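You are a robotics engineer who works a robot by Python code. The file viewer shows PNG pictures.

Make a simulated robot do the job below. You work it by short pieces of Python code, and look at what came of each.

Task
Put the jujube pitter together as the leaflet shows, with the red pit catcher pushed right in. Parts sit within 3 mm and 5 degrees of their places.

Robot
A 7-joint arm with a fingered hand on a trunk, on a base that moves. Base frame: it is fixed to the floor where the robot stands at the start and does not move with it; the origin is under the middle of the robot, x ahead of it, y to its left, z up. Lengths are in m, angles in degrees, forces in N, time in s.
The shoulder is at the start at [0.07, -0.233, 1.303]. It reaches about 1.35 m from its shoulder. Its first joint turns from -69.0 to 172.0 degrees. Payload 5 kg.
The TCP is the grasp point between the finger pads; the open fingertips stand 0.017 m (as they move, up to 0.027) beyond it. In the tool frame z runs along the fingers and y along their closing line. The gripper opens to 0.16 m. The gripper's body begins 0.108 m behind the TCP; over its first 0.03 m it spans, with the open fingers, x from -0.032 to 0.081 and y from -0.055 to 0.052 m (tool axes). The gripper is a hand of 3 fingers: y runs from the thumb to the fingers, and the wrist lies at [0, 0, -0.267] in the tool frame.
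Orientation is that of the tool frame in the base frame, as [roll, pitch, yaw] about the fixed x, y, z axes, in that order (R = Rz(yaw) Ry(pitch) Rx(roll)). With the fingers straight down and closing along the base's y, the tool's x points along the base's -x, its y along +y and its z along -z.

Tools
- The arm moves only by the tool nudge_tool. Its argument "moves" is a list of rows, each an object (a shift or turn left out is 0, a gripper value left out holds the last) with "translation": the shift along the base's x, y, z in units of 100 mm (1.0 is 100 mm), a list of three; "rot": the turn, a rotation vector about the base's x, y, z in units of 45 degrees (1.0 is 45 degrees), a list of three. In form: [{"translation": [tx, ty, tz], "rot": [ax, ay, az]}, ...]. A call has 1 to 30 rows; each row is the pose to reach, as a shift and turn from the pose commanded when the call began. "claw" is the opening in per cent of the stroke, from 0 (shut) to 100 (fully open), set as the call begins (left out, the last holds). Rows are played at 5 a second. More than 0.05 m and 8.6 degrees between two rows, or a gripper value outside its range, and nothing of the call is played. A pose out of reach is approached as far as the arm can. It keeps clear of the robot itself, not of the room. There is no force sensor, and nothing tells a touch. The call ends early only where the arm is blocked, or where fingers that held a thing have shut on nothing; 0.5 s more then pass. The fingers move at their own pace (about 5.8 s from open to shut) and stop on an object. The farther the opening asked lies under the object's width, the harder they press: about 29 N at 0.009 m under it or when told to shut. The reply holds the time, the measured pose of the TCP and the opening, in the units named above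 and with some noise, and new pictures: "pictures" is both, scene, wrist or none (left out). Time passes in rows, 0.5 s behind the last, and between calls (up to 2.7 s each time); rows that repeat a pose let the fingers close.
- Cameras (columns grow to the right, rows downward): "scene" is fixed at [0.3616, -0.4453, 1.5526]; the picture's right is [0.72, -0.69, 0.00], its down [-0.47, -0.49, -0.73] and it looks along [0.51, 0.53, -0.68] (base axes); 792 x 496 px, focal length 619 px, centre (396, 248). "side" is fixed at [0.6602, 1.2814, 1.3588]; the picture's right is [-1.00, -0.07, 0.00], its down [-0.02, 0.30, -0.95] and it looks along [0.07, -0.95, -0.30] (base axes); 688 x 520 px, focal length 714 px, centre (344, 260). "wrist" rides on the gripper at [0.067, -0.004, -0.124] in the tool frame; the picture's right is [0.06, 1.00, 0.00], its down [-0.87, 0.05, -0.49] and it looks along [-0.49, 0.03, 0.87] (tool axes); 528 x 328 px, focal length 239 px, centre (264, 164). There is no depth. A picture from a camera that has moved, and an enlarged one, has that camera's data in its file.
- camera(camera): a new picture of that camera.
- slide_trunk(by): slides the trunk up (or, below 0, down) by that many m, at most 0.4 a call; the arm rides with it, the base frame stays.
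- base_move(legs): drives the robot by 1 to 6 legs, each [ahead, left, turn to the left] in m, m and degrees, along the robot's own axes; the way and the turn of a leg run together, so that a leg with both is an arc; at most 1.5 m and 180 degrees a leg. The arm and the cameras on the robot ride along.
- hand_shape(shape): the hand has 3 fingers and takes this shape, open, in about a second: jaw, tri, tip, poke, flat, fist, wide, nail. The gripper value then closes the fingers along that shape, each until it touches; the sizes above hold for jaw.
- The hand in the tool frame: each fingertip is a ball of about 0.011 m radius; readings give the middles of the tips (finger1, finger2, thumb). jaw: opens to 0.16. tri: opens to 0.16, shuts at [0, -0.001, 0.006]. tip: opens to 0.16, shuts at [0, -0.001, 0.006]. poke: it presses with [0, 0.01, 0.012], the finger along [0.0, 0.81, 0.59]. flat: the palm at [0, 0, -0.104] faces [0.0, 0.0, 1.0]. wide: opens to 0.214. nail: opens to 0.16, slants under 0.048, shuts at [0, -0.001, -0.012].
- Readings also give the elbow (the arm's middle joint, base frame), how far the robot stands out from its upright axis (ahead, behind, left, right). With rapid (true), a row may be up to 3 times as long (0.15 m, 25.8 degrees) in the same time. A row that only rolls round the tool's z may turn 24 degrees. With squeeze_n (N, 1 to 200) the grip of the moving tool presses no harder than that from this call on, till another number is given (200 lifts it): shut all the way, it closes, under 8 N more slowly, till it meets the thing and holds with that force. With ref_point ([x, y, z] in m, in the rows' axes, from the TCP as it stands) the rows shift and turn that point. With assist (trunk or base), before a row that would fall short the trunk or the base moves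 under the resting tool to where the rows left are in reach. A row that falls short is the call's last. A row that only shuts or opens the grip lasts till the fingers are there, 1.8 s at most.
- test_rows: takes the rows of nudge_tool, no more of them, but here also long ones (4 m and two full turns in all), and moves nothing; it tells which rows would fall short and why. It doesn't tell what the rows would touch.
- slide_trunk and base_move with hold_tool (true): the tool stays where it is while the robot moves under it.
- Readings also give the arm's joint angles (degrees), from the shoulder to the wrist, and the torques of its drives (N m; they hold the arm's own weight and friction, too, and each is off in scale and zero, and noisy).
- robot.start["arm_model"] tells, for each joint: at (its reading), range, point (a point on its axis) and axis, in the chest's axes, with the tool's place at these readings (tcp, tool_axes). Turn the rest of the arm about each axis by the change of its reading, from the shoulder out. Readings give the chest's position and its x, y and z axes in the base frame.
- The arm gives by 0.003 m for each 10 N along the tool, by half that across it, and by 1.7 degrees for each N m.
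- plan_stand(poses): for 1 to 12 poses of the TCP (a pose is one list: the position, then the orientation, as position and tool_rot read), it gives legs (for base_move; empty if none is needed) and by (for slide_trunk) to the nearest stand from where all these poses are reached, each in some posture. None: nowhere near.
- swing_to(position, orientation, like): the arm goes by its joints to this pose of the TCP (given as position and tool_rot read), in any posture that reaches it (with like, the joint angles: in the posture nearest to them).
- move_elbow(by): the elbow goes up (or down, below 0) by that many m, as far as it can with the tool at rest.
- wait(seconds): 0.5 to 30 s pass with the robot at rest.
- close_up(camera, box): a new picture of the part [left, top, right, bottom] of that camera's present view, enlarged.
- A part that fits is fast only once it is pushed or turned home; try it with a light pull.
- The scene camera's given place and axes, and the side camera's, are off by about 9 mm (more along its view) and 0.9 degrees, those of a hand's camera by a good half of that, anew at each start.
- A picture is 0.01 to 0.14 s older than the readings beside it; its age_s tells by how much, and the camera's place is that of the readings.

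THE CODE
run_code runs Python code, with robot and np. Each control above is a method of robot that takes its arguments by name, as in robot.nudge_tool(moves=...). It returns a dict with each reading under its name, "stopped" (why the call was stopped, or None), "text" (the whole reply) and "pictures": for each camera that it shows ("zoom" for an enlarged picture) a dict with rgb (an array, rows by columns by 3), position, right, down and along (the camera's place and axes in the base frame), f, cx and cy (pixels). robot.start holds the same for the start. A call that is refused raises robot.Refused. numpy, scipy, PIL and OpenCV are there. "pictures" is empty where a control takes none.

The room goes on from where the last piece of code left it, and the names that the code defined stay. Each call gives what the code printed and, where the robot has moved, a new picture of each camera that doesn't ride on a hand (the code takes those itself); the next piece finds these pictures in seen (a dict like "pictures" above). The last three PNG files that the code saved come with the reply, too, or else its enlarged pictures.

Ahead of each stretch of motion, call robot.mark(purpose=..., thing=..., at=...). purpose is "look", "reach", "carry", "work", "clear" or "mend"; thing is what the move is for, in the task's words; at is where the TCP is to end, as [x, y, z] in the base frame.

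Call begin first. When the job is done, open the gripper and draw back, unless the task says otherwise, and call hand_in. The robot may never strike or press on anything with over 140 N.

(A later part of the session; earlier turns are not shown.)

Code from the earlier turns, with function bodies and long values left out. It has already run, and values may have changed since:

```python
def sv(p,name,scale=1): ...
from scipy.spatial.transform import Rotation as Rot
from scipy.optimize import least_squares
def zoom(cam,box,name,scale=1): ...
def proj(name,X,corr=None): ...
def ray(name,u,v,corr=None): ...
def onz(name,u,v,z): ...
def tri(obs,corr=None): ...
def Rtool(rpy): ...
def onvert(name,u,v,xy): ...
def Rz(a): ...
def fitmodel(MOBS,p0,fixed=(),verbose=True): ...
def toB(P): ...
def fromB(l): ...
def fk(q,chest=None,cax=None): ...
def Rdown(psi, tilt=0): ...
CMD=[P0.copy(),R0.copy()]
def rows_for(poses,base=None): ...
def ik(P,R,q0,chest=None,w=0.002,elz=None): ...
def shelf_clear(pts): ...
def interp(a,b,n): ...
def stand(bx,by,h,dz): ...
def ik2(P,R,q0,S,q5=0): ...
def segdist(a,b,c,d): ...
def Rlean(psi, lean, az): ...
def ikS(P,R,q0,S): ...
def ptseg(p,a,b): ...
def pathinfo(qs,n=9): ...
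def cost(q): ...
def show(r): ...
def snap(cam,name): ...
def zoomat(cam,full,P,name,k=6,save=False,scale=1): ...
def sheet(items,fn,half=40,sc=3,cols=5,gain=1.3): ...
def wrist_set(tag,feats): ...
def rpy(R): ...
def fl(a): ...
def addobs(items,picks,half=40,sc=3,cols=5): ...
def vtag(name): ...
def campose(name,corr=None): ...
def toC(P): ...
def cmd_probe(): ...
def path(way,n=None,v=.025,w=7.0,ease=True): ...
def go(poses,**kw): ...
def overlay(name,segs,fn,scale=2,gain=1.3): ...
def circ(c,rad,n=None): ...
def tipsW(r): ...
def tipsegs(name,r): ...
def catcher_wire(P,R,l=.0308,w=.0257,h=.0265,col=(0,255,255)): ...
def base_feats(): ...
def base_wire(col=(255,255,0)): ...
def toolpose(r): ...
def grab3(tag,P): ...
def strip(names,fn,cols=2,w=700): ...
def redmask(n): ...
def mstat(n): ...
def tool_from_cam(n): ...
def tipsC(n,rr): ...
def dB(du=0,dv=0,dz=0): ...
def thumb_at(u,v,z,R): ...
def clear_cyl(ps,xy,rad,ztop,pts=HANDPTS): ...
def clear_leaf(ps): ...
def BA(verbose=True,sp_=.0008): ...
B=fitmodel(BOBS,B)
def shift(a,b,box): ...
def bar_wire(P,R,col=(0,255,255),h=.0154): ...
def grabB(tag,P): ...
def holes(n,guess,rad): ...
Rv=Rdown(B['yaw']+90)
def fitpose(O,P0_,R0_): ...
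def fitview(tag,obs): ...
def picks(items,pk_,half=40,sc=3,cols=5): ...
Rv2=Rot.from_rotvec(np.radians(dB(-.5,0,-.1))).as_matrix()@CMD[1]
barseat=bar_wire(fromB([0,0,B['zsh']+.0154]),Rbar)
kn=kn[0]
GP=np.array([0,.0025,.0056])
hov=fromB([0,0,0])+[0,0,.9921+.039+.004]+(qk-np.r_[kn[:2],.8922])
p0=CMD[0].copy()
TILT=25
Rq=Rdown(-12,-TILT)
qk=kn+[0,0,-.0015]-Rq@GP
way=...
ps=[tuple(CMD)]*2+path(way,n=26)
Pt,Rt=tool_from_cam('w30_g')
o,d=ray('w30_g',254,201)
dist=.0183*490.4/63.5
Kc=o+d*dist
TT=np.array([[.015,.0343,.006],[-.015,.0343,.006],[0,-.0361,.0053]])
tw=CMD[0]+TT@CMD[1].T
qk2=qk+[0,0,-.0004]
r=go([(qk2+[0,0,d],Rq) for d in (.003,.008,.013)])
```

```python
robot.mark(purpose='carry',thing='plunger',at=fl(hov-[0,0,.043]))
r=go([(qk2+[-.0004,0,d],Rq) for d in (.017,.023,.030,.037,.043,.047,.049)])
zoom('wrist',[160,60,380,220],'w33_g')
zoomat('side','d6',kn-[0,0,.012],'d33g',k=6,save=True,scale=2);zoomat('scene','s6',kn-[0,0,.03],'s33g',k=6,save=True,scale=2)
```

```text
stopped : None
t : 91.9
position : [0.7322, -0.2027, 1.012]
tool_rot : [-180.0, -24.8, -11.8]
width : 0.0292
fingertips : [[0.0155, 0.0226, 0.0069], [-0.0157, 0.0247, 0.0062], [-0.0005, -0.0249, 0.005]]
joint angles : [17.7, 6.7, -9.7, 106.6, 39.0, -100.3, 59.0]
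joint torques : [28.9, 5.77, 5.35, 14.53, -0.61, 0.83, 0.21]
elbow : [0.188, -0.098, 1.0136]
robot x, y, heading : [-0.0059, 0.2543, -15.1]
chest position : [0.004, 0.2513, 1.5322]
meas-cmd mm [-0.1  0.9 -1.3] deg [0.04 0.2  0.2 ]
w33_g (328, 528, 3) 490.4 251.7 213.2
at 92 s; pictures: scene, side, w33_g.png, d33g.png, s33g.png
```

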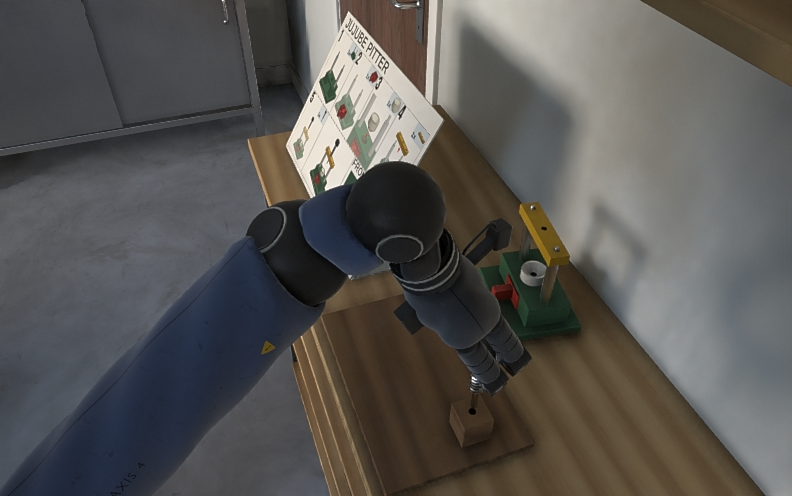

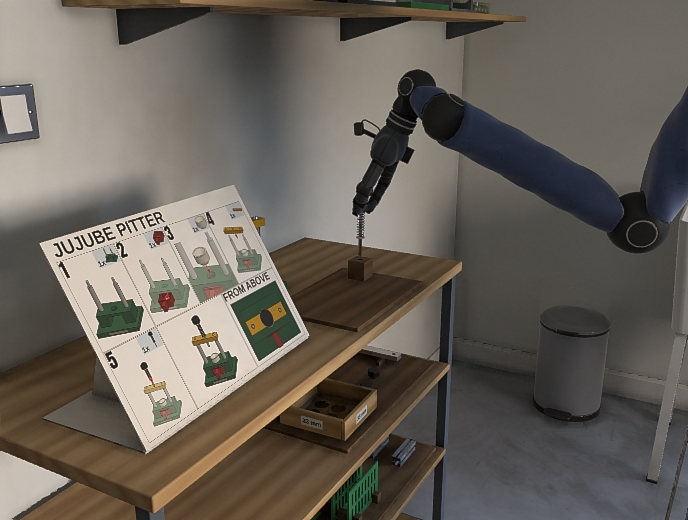

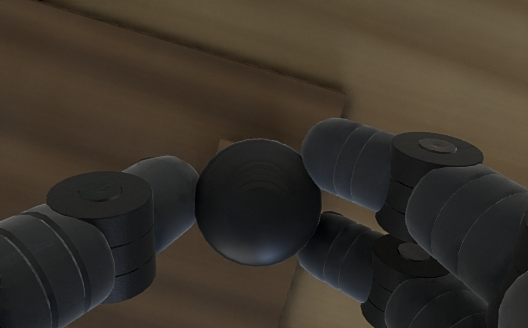

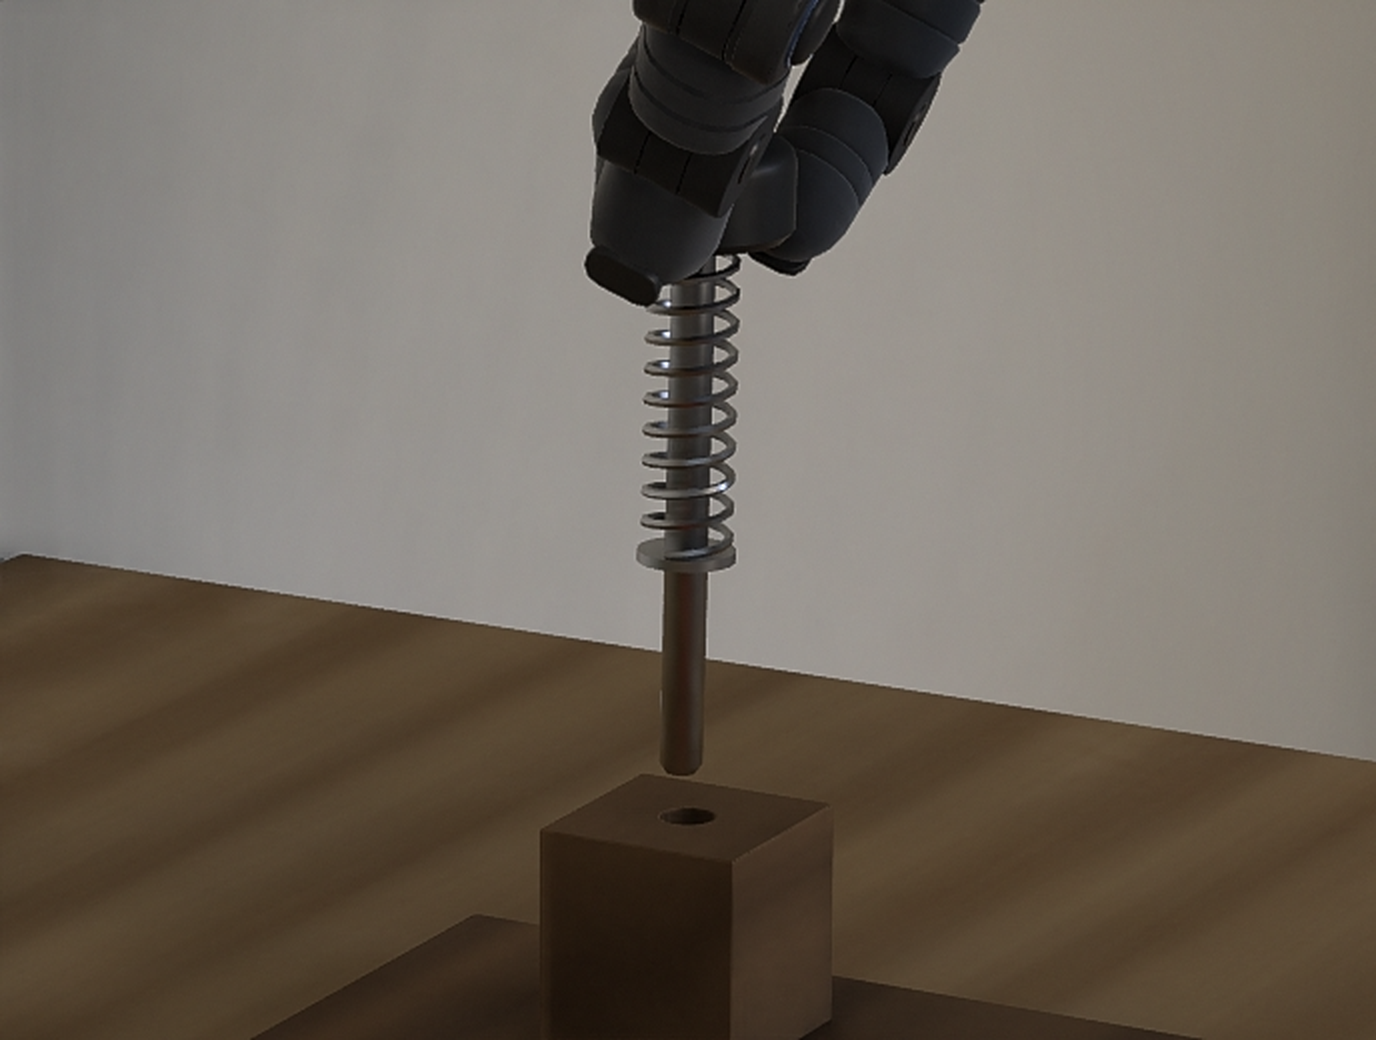

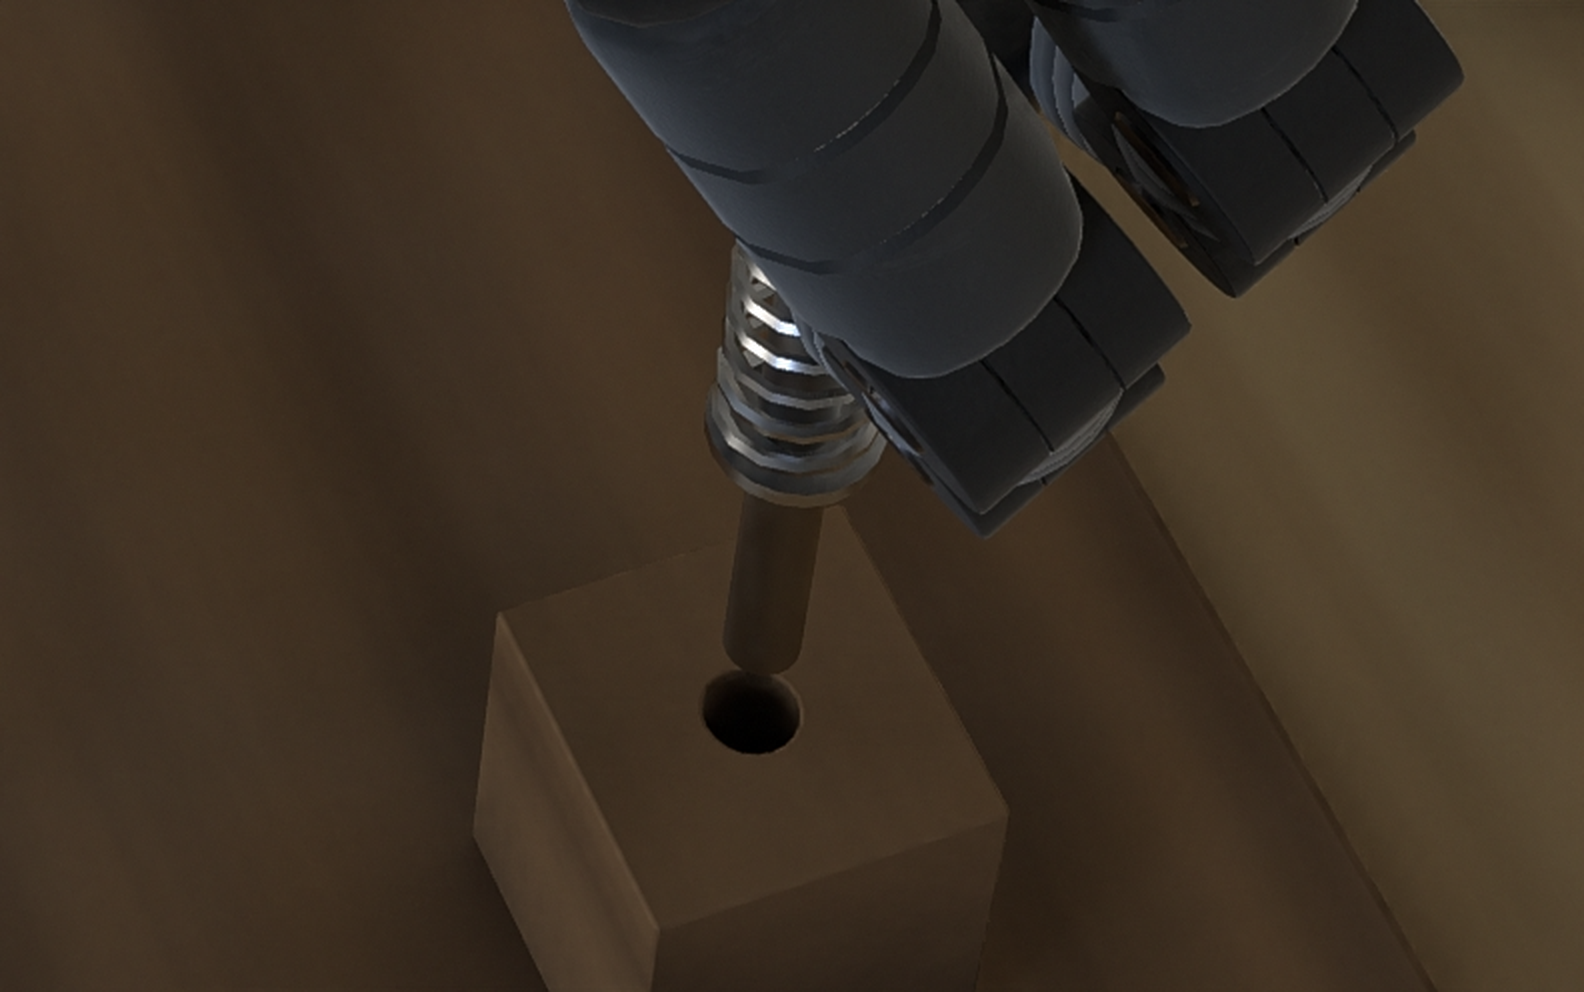

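```python
tip,e=tri([('d33g',680.5/2,765/2),('s33g',763/2,638/2)]);wsh,e2=tri([('d33g',686/2,561/2),('s33g',794/2,432/2)])
ax=(wsh-tip)/np.linalg.norm(wsh-tip);print(tip,e,wsh,e2,np.degrees(ax[:2]))
def axis_from(a,b):
    ns=[]
    for n_,p,q in (a,b):
        ns.append(np.cross(ray(n_,*p)[1],ray(n_,*q)[1]))
    d=np.cross(*ns);d/=np.linalg.norm(d);return d*np.sign(d[2])
ax=axis_from(('d33g',(680.5/2,765/2),(693/2,290/2)),('s33g',(763/2,638/2),(794/2,432/2)));print(np.degrees(ax[:2]))
tip=tip-ax*.0012
TIP=CMD[1].T@(tip-CMD[0]);print(TIP)
hc=holes('s30b',[(683/1.7,382/1.7)],[16])[0];HOLE=onz('s30b',hc[0],hc[1],B['zsh']+.0155);print('hole',toB(HOLE))
Rq2=Rot.from_rotvec(np.cross(ax,[0,0,1])).as_matrix()@Rq
def tip_at(P,R): return (np.array(P)-R@TIP,R)
way=[tip_at(tip+[.012,.006,.02],Rq),tip_at(HOLE+dB(-.12,-.03,-.022),Rq2),tip_at(HOLE+dB(-.045,-.004,.0055),Rq2),tip_at(HOLE+dB(0,0,.0045),Rq2)]
ps=path(way,n=24)
t=robot.test_rows(moves=rows_for(ps))['text'];print(t)
top=max((p+R@[0,0,-.267])[2] for p,R in ps)+.0414;print('wrist top',top,'leaflet',clear_leaf(ps))
if t.startswith('every') and top<1.3965:
    robot.mark(purpose='carry',thing='plunger',at=fl(ps[-1][0]-[0,0,.044]))
    r=go(ps)
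    zoom('wrist',[160,60,380,220],'w34_g')
    zoomat('side','d6',HOLE+[0,0,.055],'d34g',k=6,save=True,scale=2);zoomat('scene','s6',HOLE+[0,0,.03],'s34g',k=6,save=True,scale=2)
```

```text
[ 0.7361 -0.2053  0.9028] [0.0002 0.0002] [ 0.7349 -0.2062  0.941 ] [0.0002 0.0002] [-1.7185 -1.2522]
[-1.2171 -0.5566]
[-0.0436  0.0009  0.103 ]
hole [0.0006 0.0004 0.9922]
every row is in reach
fingertips at the last pose, as now bent (base frame): [[0.988, -0.143, 1.109], [0.961, -0.14, 1.097], [0.984, -0.093, 1.104]]
wrist top 1.394974780046027 leaflet 0.0744486519915959
stopped : None
t : 97.0
position : [0.9772, -0.1176, 1.1086]
tool_rot : [179.1, -23.8, -11.7]
width : 0.0286
fingertips : [[0.0153, 0.0239, 0.0056], [-0.0157, 0.0247, 0.0062], [-0.0005, -0.0249, 0.005]]
joint angles : [42.7, -2.5, -16.7, 76.4, 35.1, -95.9, 68.6]
joint torques : [47.72, -1.84, 4.02, 14.26, -0.33, 0.99, 0.18]
elbow : [0.4084, -0.0597, 1.145]
robot x, y, heading : [-0.0059, 0.2543, -15.1]
chest position : [0.0064, 0.2518, 1.5332]
meas-cmd mm [-0.1  0.5  0.1] deg [ 0.    0.13 -0.07]
w34_g (328, 528, 3) 490.4 251.7 213.2
at 97 s; pictures: scene, side, w34_g.png, d34g.png, s34g.png
```

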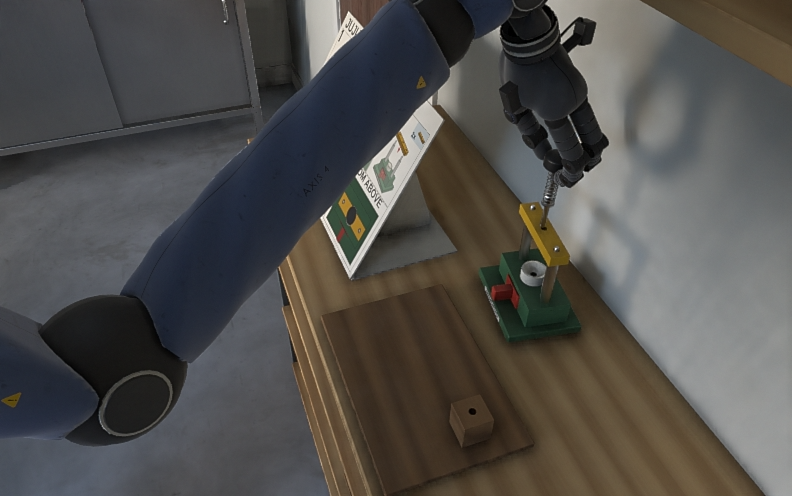

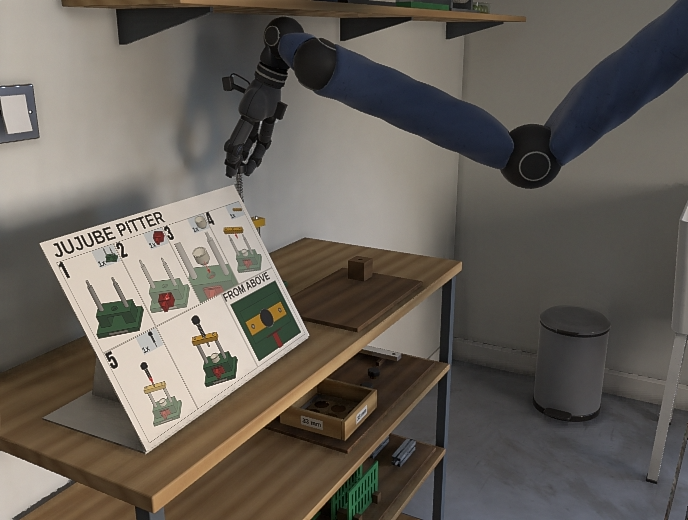

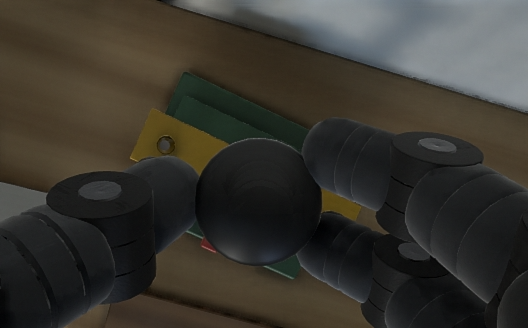

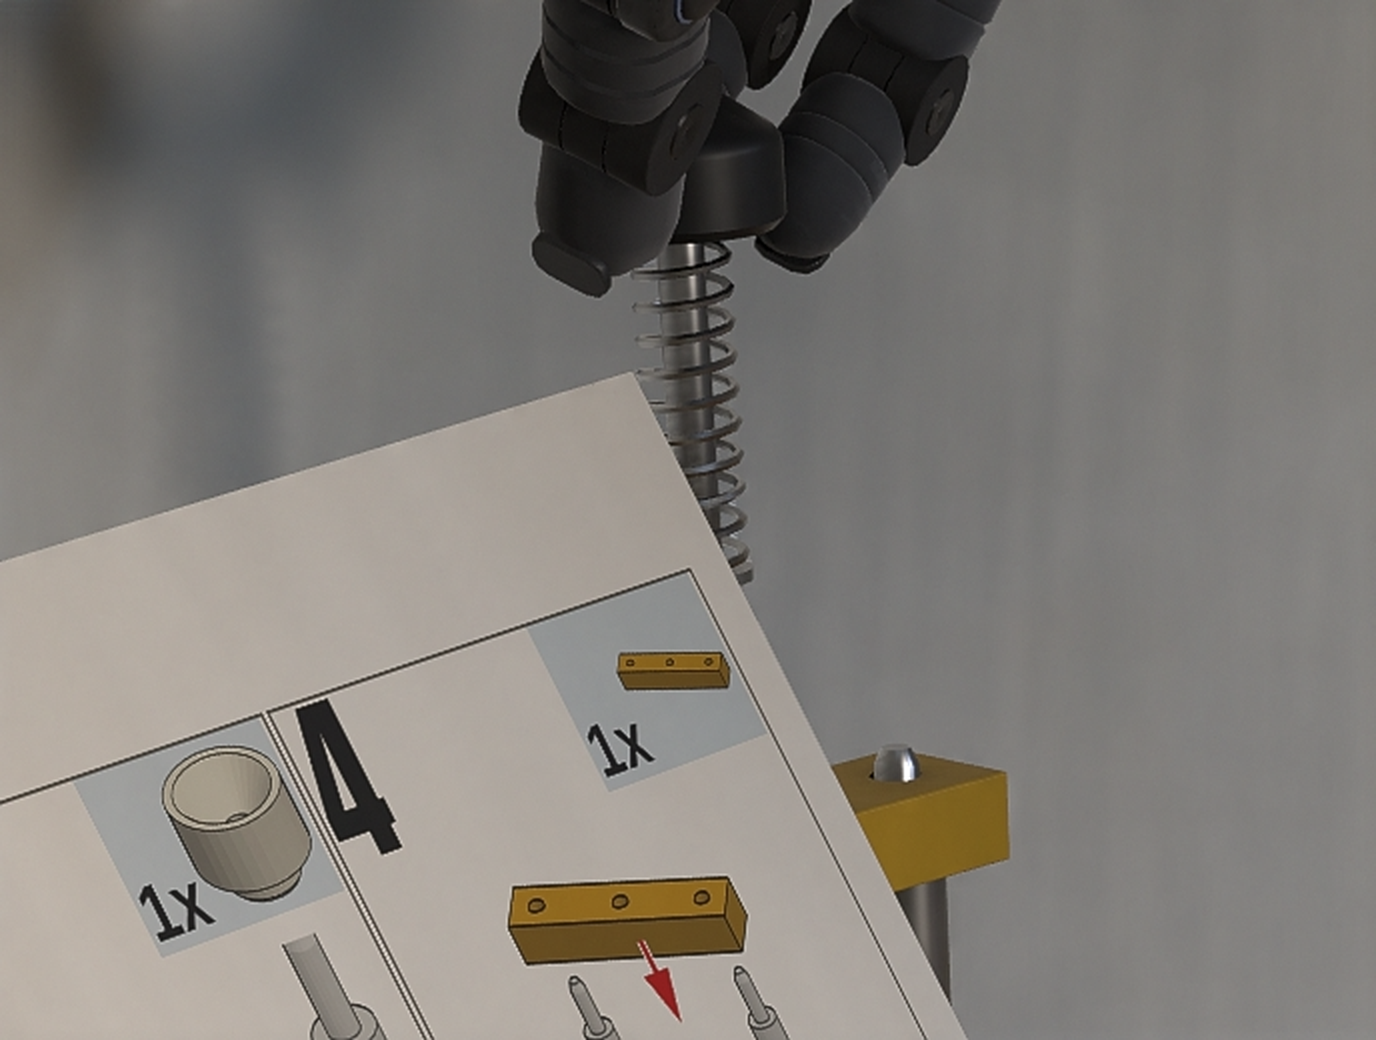

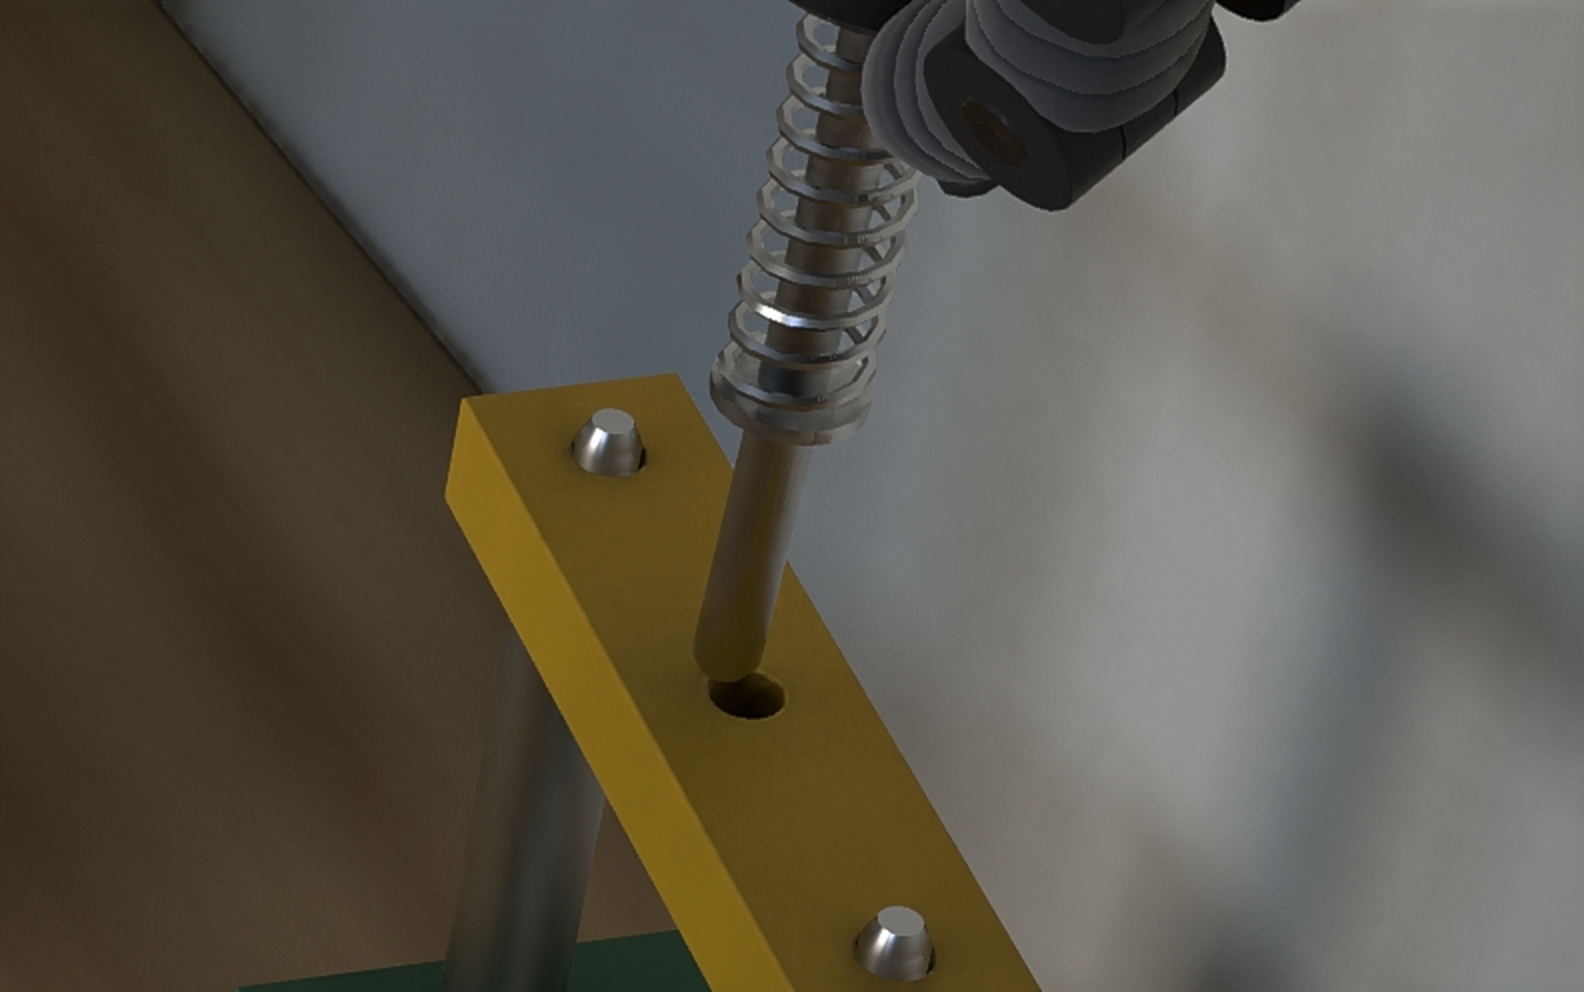

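```python
def fit_plunger(pts,lines,T0):
    def res(x):
        T=x[:3];a=np.array([x[3],x[4],1]);a/=np.linalg.norm(a);r=[]
        for s_,n_,u,v in pts: r+=list(proj(n_,T+a*s_)-[u,v])
        for n_,u,v in lines:
            p,q=proj(n_,np.array([T,T+a*.1]));d=(q-p)/np.linalg.norm(q-p);r.append(d[0]*(v-p[1])-d[1]*(u-p[0]))
        return np.array(r)
    s=least_squares(res,np.r_[T0,0,0],x_scale=.001);a=np.r_[s.x[3:],1];print('res',np.round(s.fun,1));return s.x[:3],a/np.linalg.norm(a)
T,a=fit_plunger([(.0016,'s34g',730/2,648/2),(.0396,'s34g',790/2,397/2)],[('s34g',776.5/2,445/2),('s34g',832/2,215/2),('d34g',683/2,250/2),('d34g',689/2,360/2),('d34g',693/2,440/2),('d34g',699.5/2,572/2)],HOLE+[0,0,.005])
print((T-HOLE)*1000,np.degrees(a[:2]))
def pl_wire(T,a,name):
    o=campose(name)[0];s=np.cross(a,T-o);s/=np.linalg.norm(s)
    return [([T+a*.0016+k*s*.0039,T+a*.1+k*s*.0039],(0,255,255)) for k in (1,-1)]+[(circ(T+a*.0396,.009,a),(255,255,0)),(circ(T+a*.102,.0183,a),(255,255,0)),(circ(T,.0028,a),(255,255,0)),(circ(HOLE,.0046),(255,0,255))]
zoomat('side','d6',HOLE+[0,0,.055],'d35g',k=6);zoomat('scene','s6',HOLE+[0,0,.03],'s35g',k=6)
overlay('d35g',pl_wire(T,a,'d35g'),'a.png',2);overlay('s35g',pl_wire(T,a,'s35g'),'b.png',2)
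zoom('side',[225,0,340,87],'d35w')
Wr=CMD[0]+CMD[1]@[0,0,-.267];print(Wr)
```

```text
res [-0.4  0.8 -0.3 -0.9 -0.6 -0.1 -0.6 -0.   0.2  0.6]
[-1.5298  2.5953  4.6139] [ 0.0029 -1.0635]
d35w (520, 688, 3) 4269.6 711.6 1554.0
[ 0.8721 -0.0923  1.3526]
at 97 s; pictures: a.png, b.png, d35w.png
```

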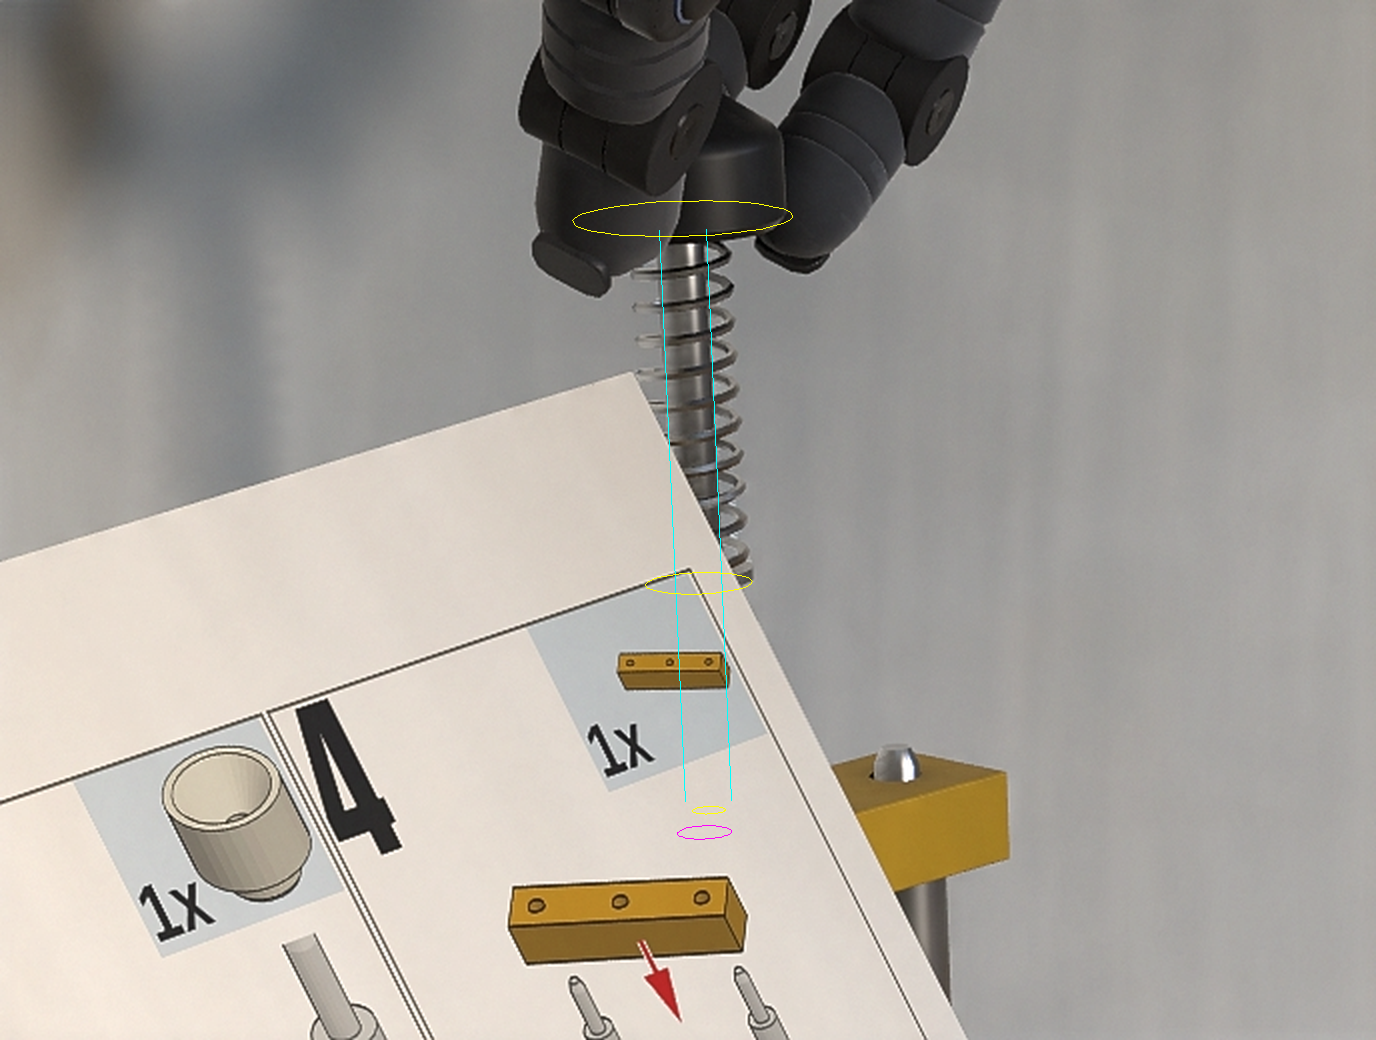

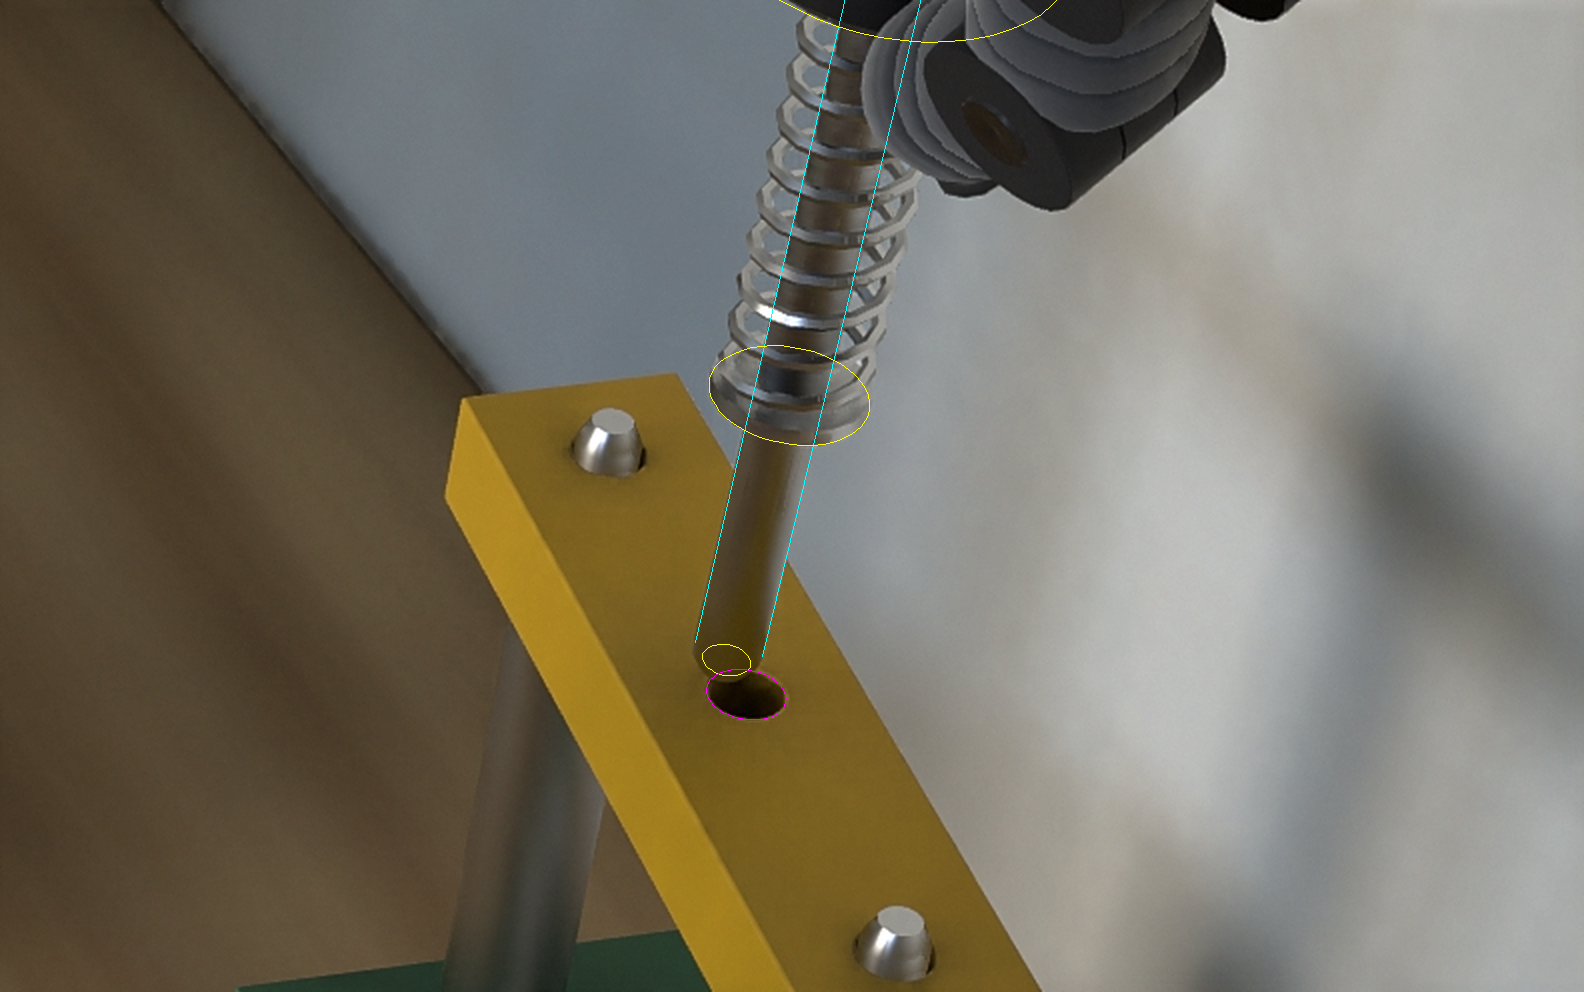

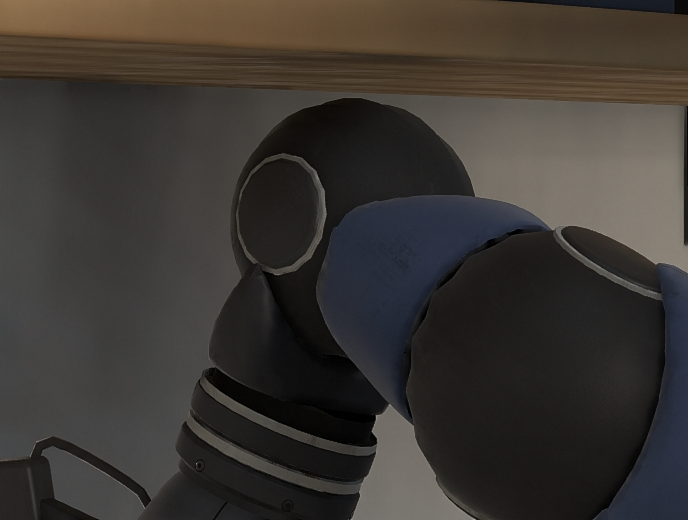

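```python
T=T+[-.0002,-.0001,0]
TIP=CMD[1].T@(T-CMD[0]);Rq3=Rot.from_rotvec(np.cross(a,[0,0,1])*.9).as_matrix()@CMD[1]
ps=interp(tuple(CMD),tip_at(HOLE+[0,0,.002],Rq3),3)
robot.mark(purpose='carry',thing='plunger',at=fl(tip_at(HOLE-[0,0,.0396],Rq3)[0]))
r=go(ps)
zoomat('side','d6',HOLE+[0,0,.055],'d36g',k=6);zoomat('scene','s6',HOLE+[0,0,.03],'s36g',k=6)
Tn=HOLE+[0,0,.002];an=np.array([0,0,1.])
overlay('d36g',pl_wire(Tn,an,'d36g'),'a.png',2);overlay('s36g',pl_wire(Tn,an,'s36g'),'b.png',2)
```

```text
stopped : None
t : 98.1
position : [0.9784, -0.1187, 1.1058]
tool_rot : [178.4, -24.1, -11.4]
width : 0.0286
fingertips : [[0.0153, 0.0239, 0.0056], [-0.0157, 0.0247, 0.0062], [-0.0005, -0.0249, 0.005]]
joint angles : [42.8, -2.3, -17.2, 76.0, 35.0, -95.4, 68.7]
joint torques : [46.98, -2.59, 5.65, 15.49, -0.44, 0.85, 0.19]
elbow : [0.4055, -0.0597, 1.146]
robot x, y, heading : [-0.0059, 0.2543, -15.1]
chest position : [0.0063, 0.2518, 1.5332]
meas-cmd mm [-0.7  0.1 -0.1] deg [ 0.27 -0.04 -0.06]
at 98 s; pictures: scene, side, a.png, b.png
```

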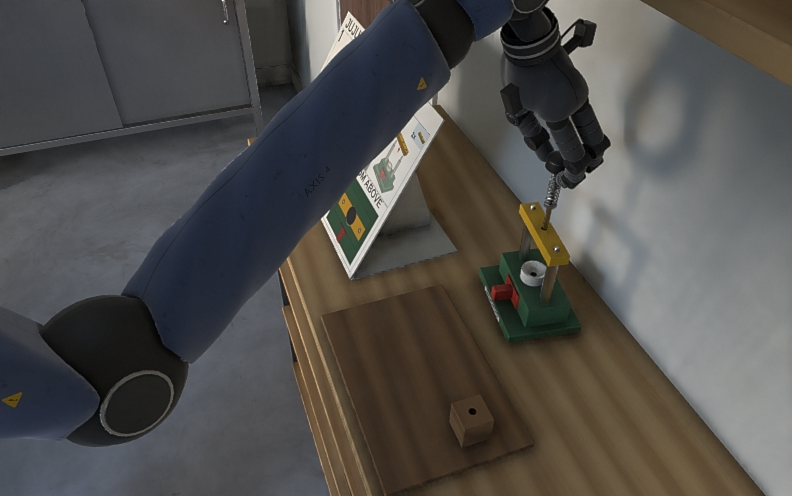

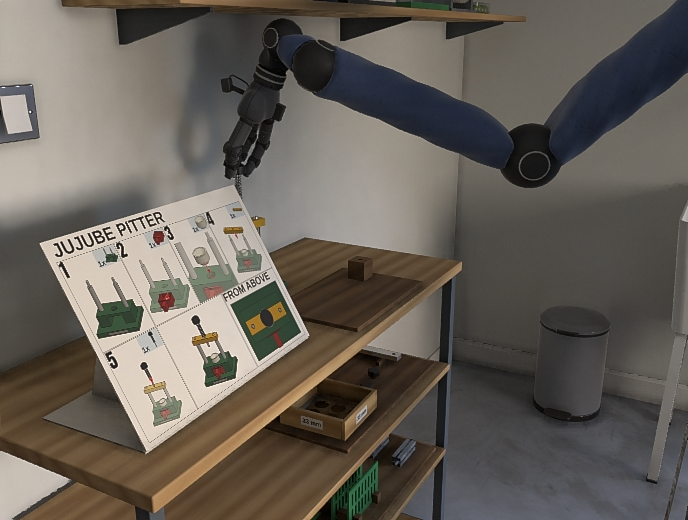

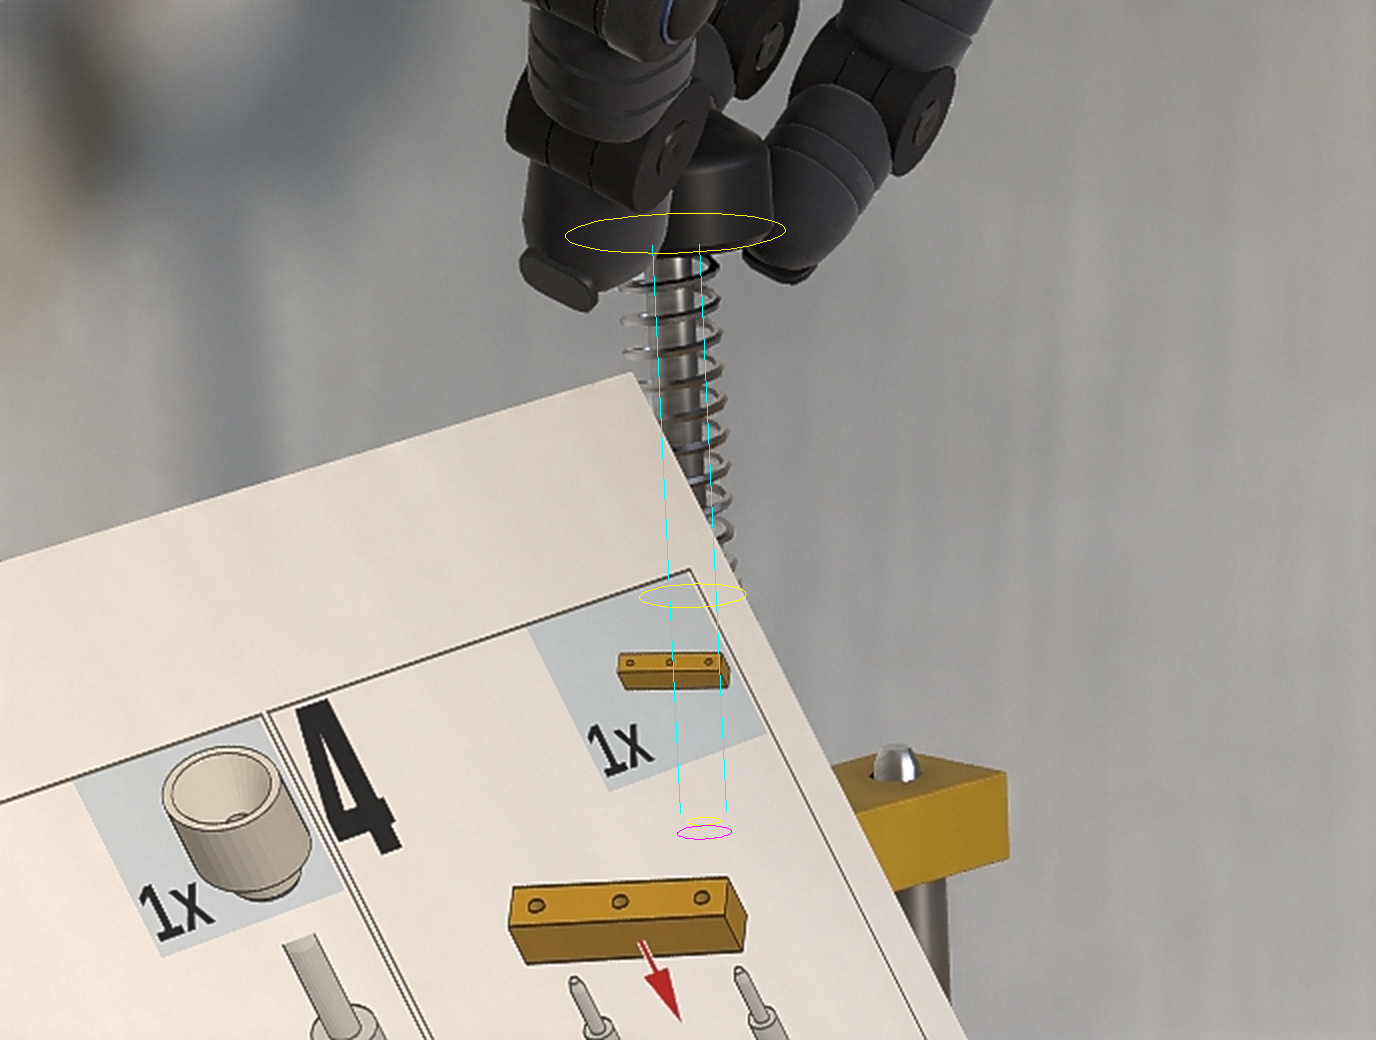

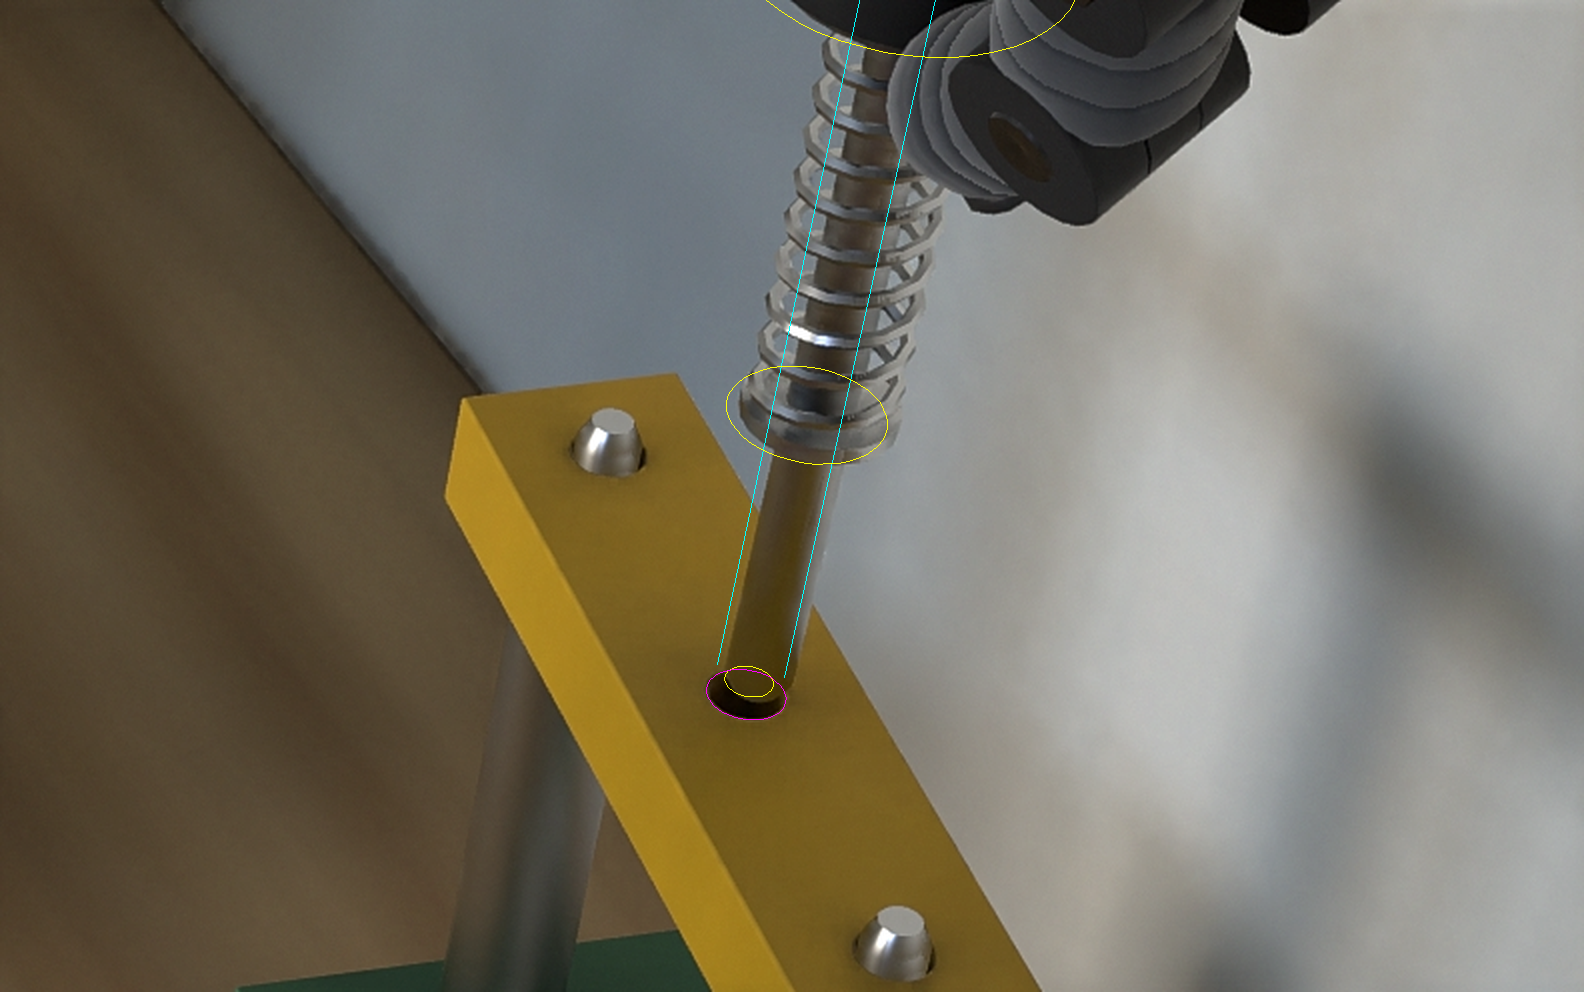

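```python
T,a=fit_plunger([(.0016,'s36g',762/2,670/2),(.0396,'s36g',821/2,415/2)],[('s36g',807/2,463/2),('s36g',858/2,235/2),('d36g',670/2,262/2),('d36g',675/2,372/2),('d36g',680/2,470/2),('d36g',686/2,584/2)],HOLE+[0,0,.005])
print((T-HOLE)*1000,np.degrees(a[:2]))
dxy=np.r_[(HOLE-T)[:2]*.85,0];p0=CMD[0].copy()
ps=[(p0+dxy*k-[0,0,d],Rq3) for k,d in ((.7,.0002),(1,.0008),(1,.002),(1,.0035),(1,.005),(1,.0065))]
r=go(ps)
zoomat('side','d6',HOLE+[0,0,.055],'d37g',k=6);zoomat('scene','s6',HOLE+[0,0,.03],'s37g',k=6)
Tn=np.r_[HOLE[:2],T[2]-.0065]
overlay('d37g',pl_wire(Tn,an,'d37g'),'a.png',1.3);overlay('s37g',pl_wire(Tn,an,'s37g'),'b.png',2)
```

```text
res [ 0.1  0.2 -1.  -0.3 -0.6 -0.4  0.  -0.2 -0.   0.2]
[ 1.3222 -0.6453  1.7259] [ 0.0487 -0.13  ]
stopped : None
t : 99.6
position : [0.978, -0.1173, 1.0977]
tool_rot : [178.4, -24.1, -11.4]
width : 0.0286
fingertips : [[0.0153, 0.0239, 0.0056], [-0.0157, 0.0247, 0.0062], [-0.0005, -0.0249, 0.005]]
joint angles : [42.4, -2.4, -17.0, 76.0, 35.1, -94.8, 68.6]
joint torques : [47.8, -2.52, 5.49, 15.25, -0.24, 0.92, 0.33]
elbow : [0.4071, -0.0591, 1.1457]
robot x, y, heading : [-0.0059, 0.2543, -15.1]
chest position : [0.0063, 0.2518, 1.5331]
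meas-cmd mm [ 0.1  0.9 -1.7] deg [ 0.27 -0.04 -0.06]
at 100 s; pictures: scene, side, a.png, b.png
```

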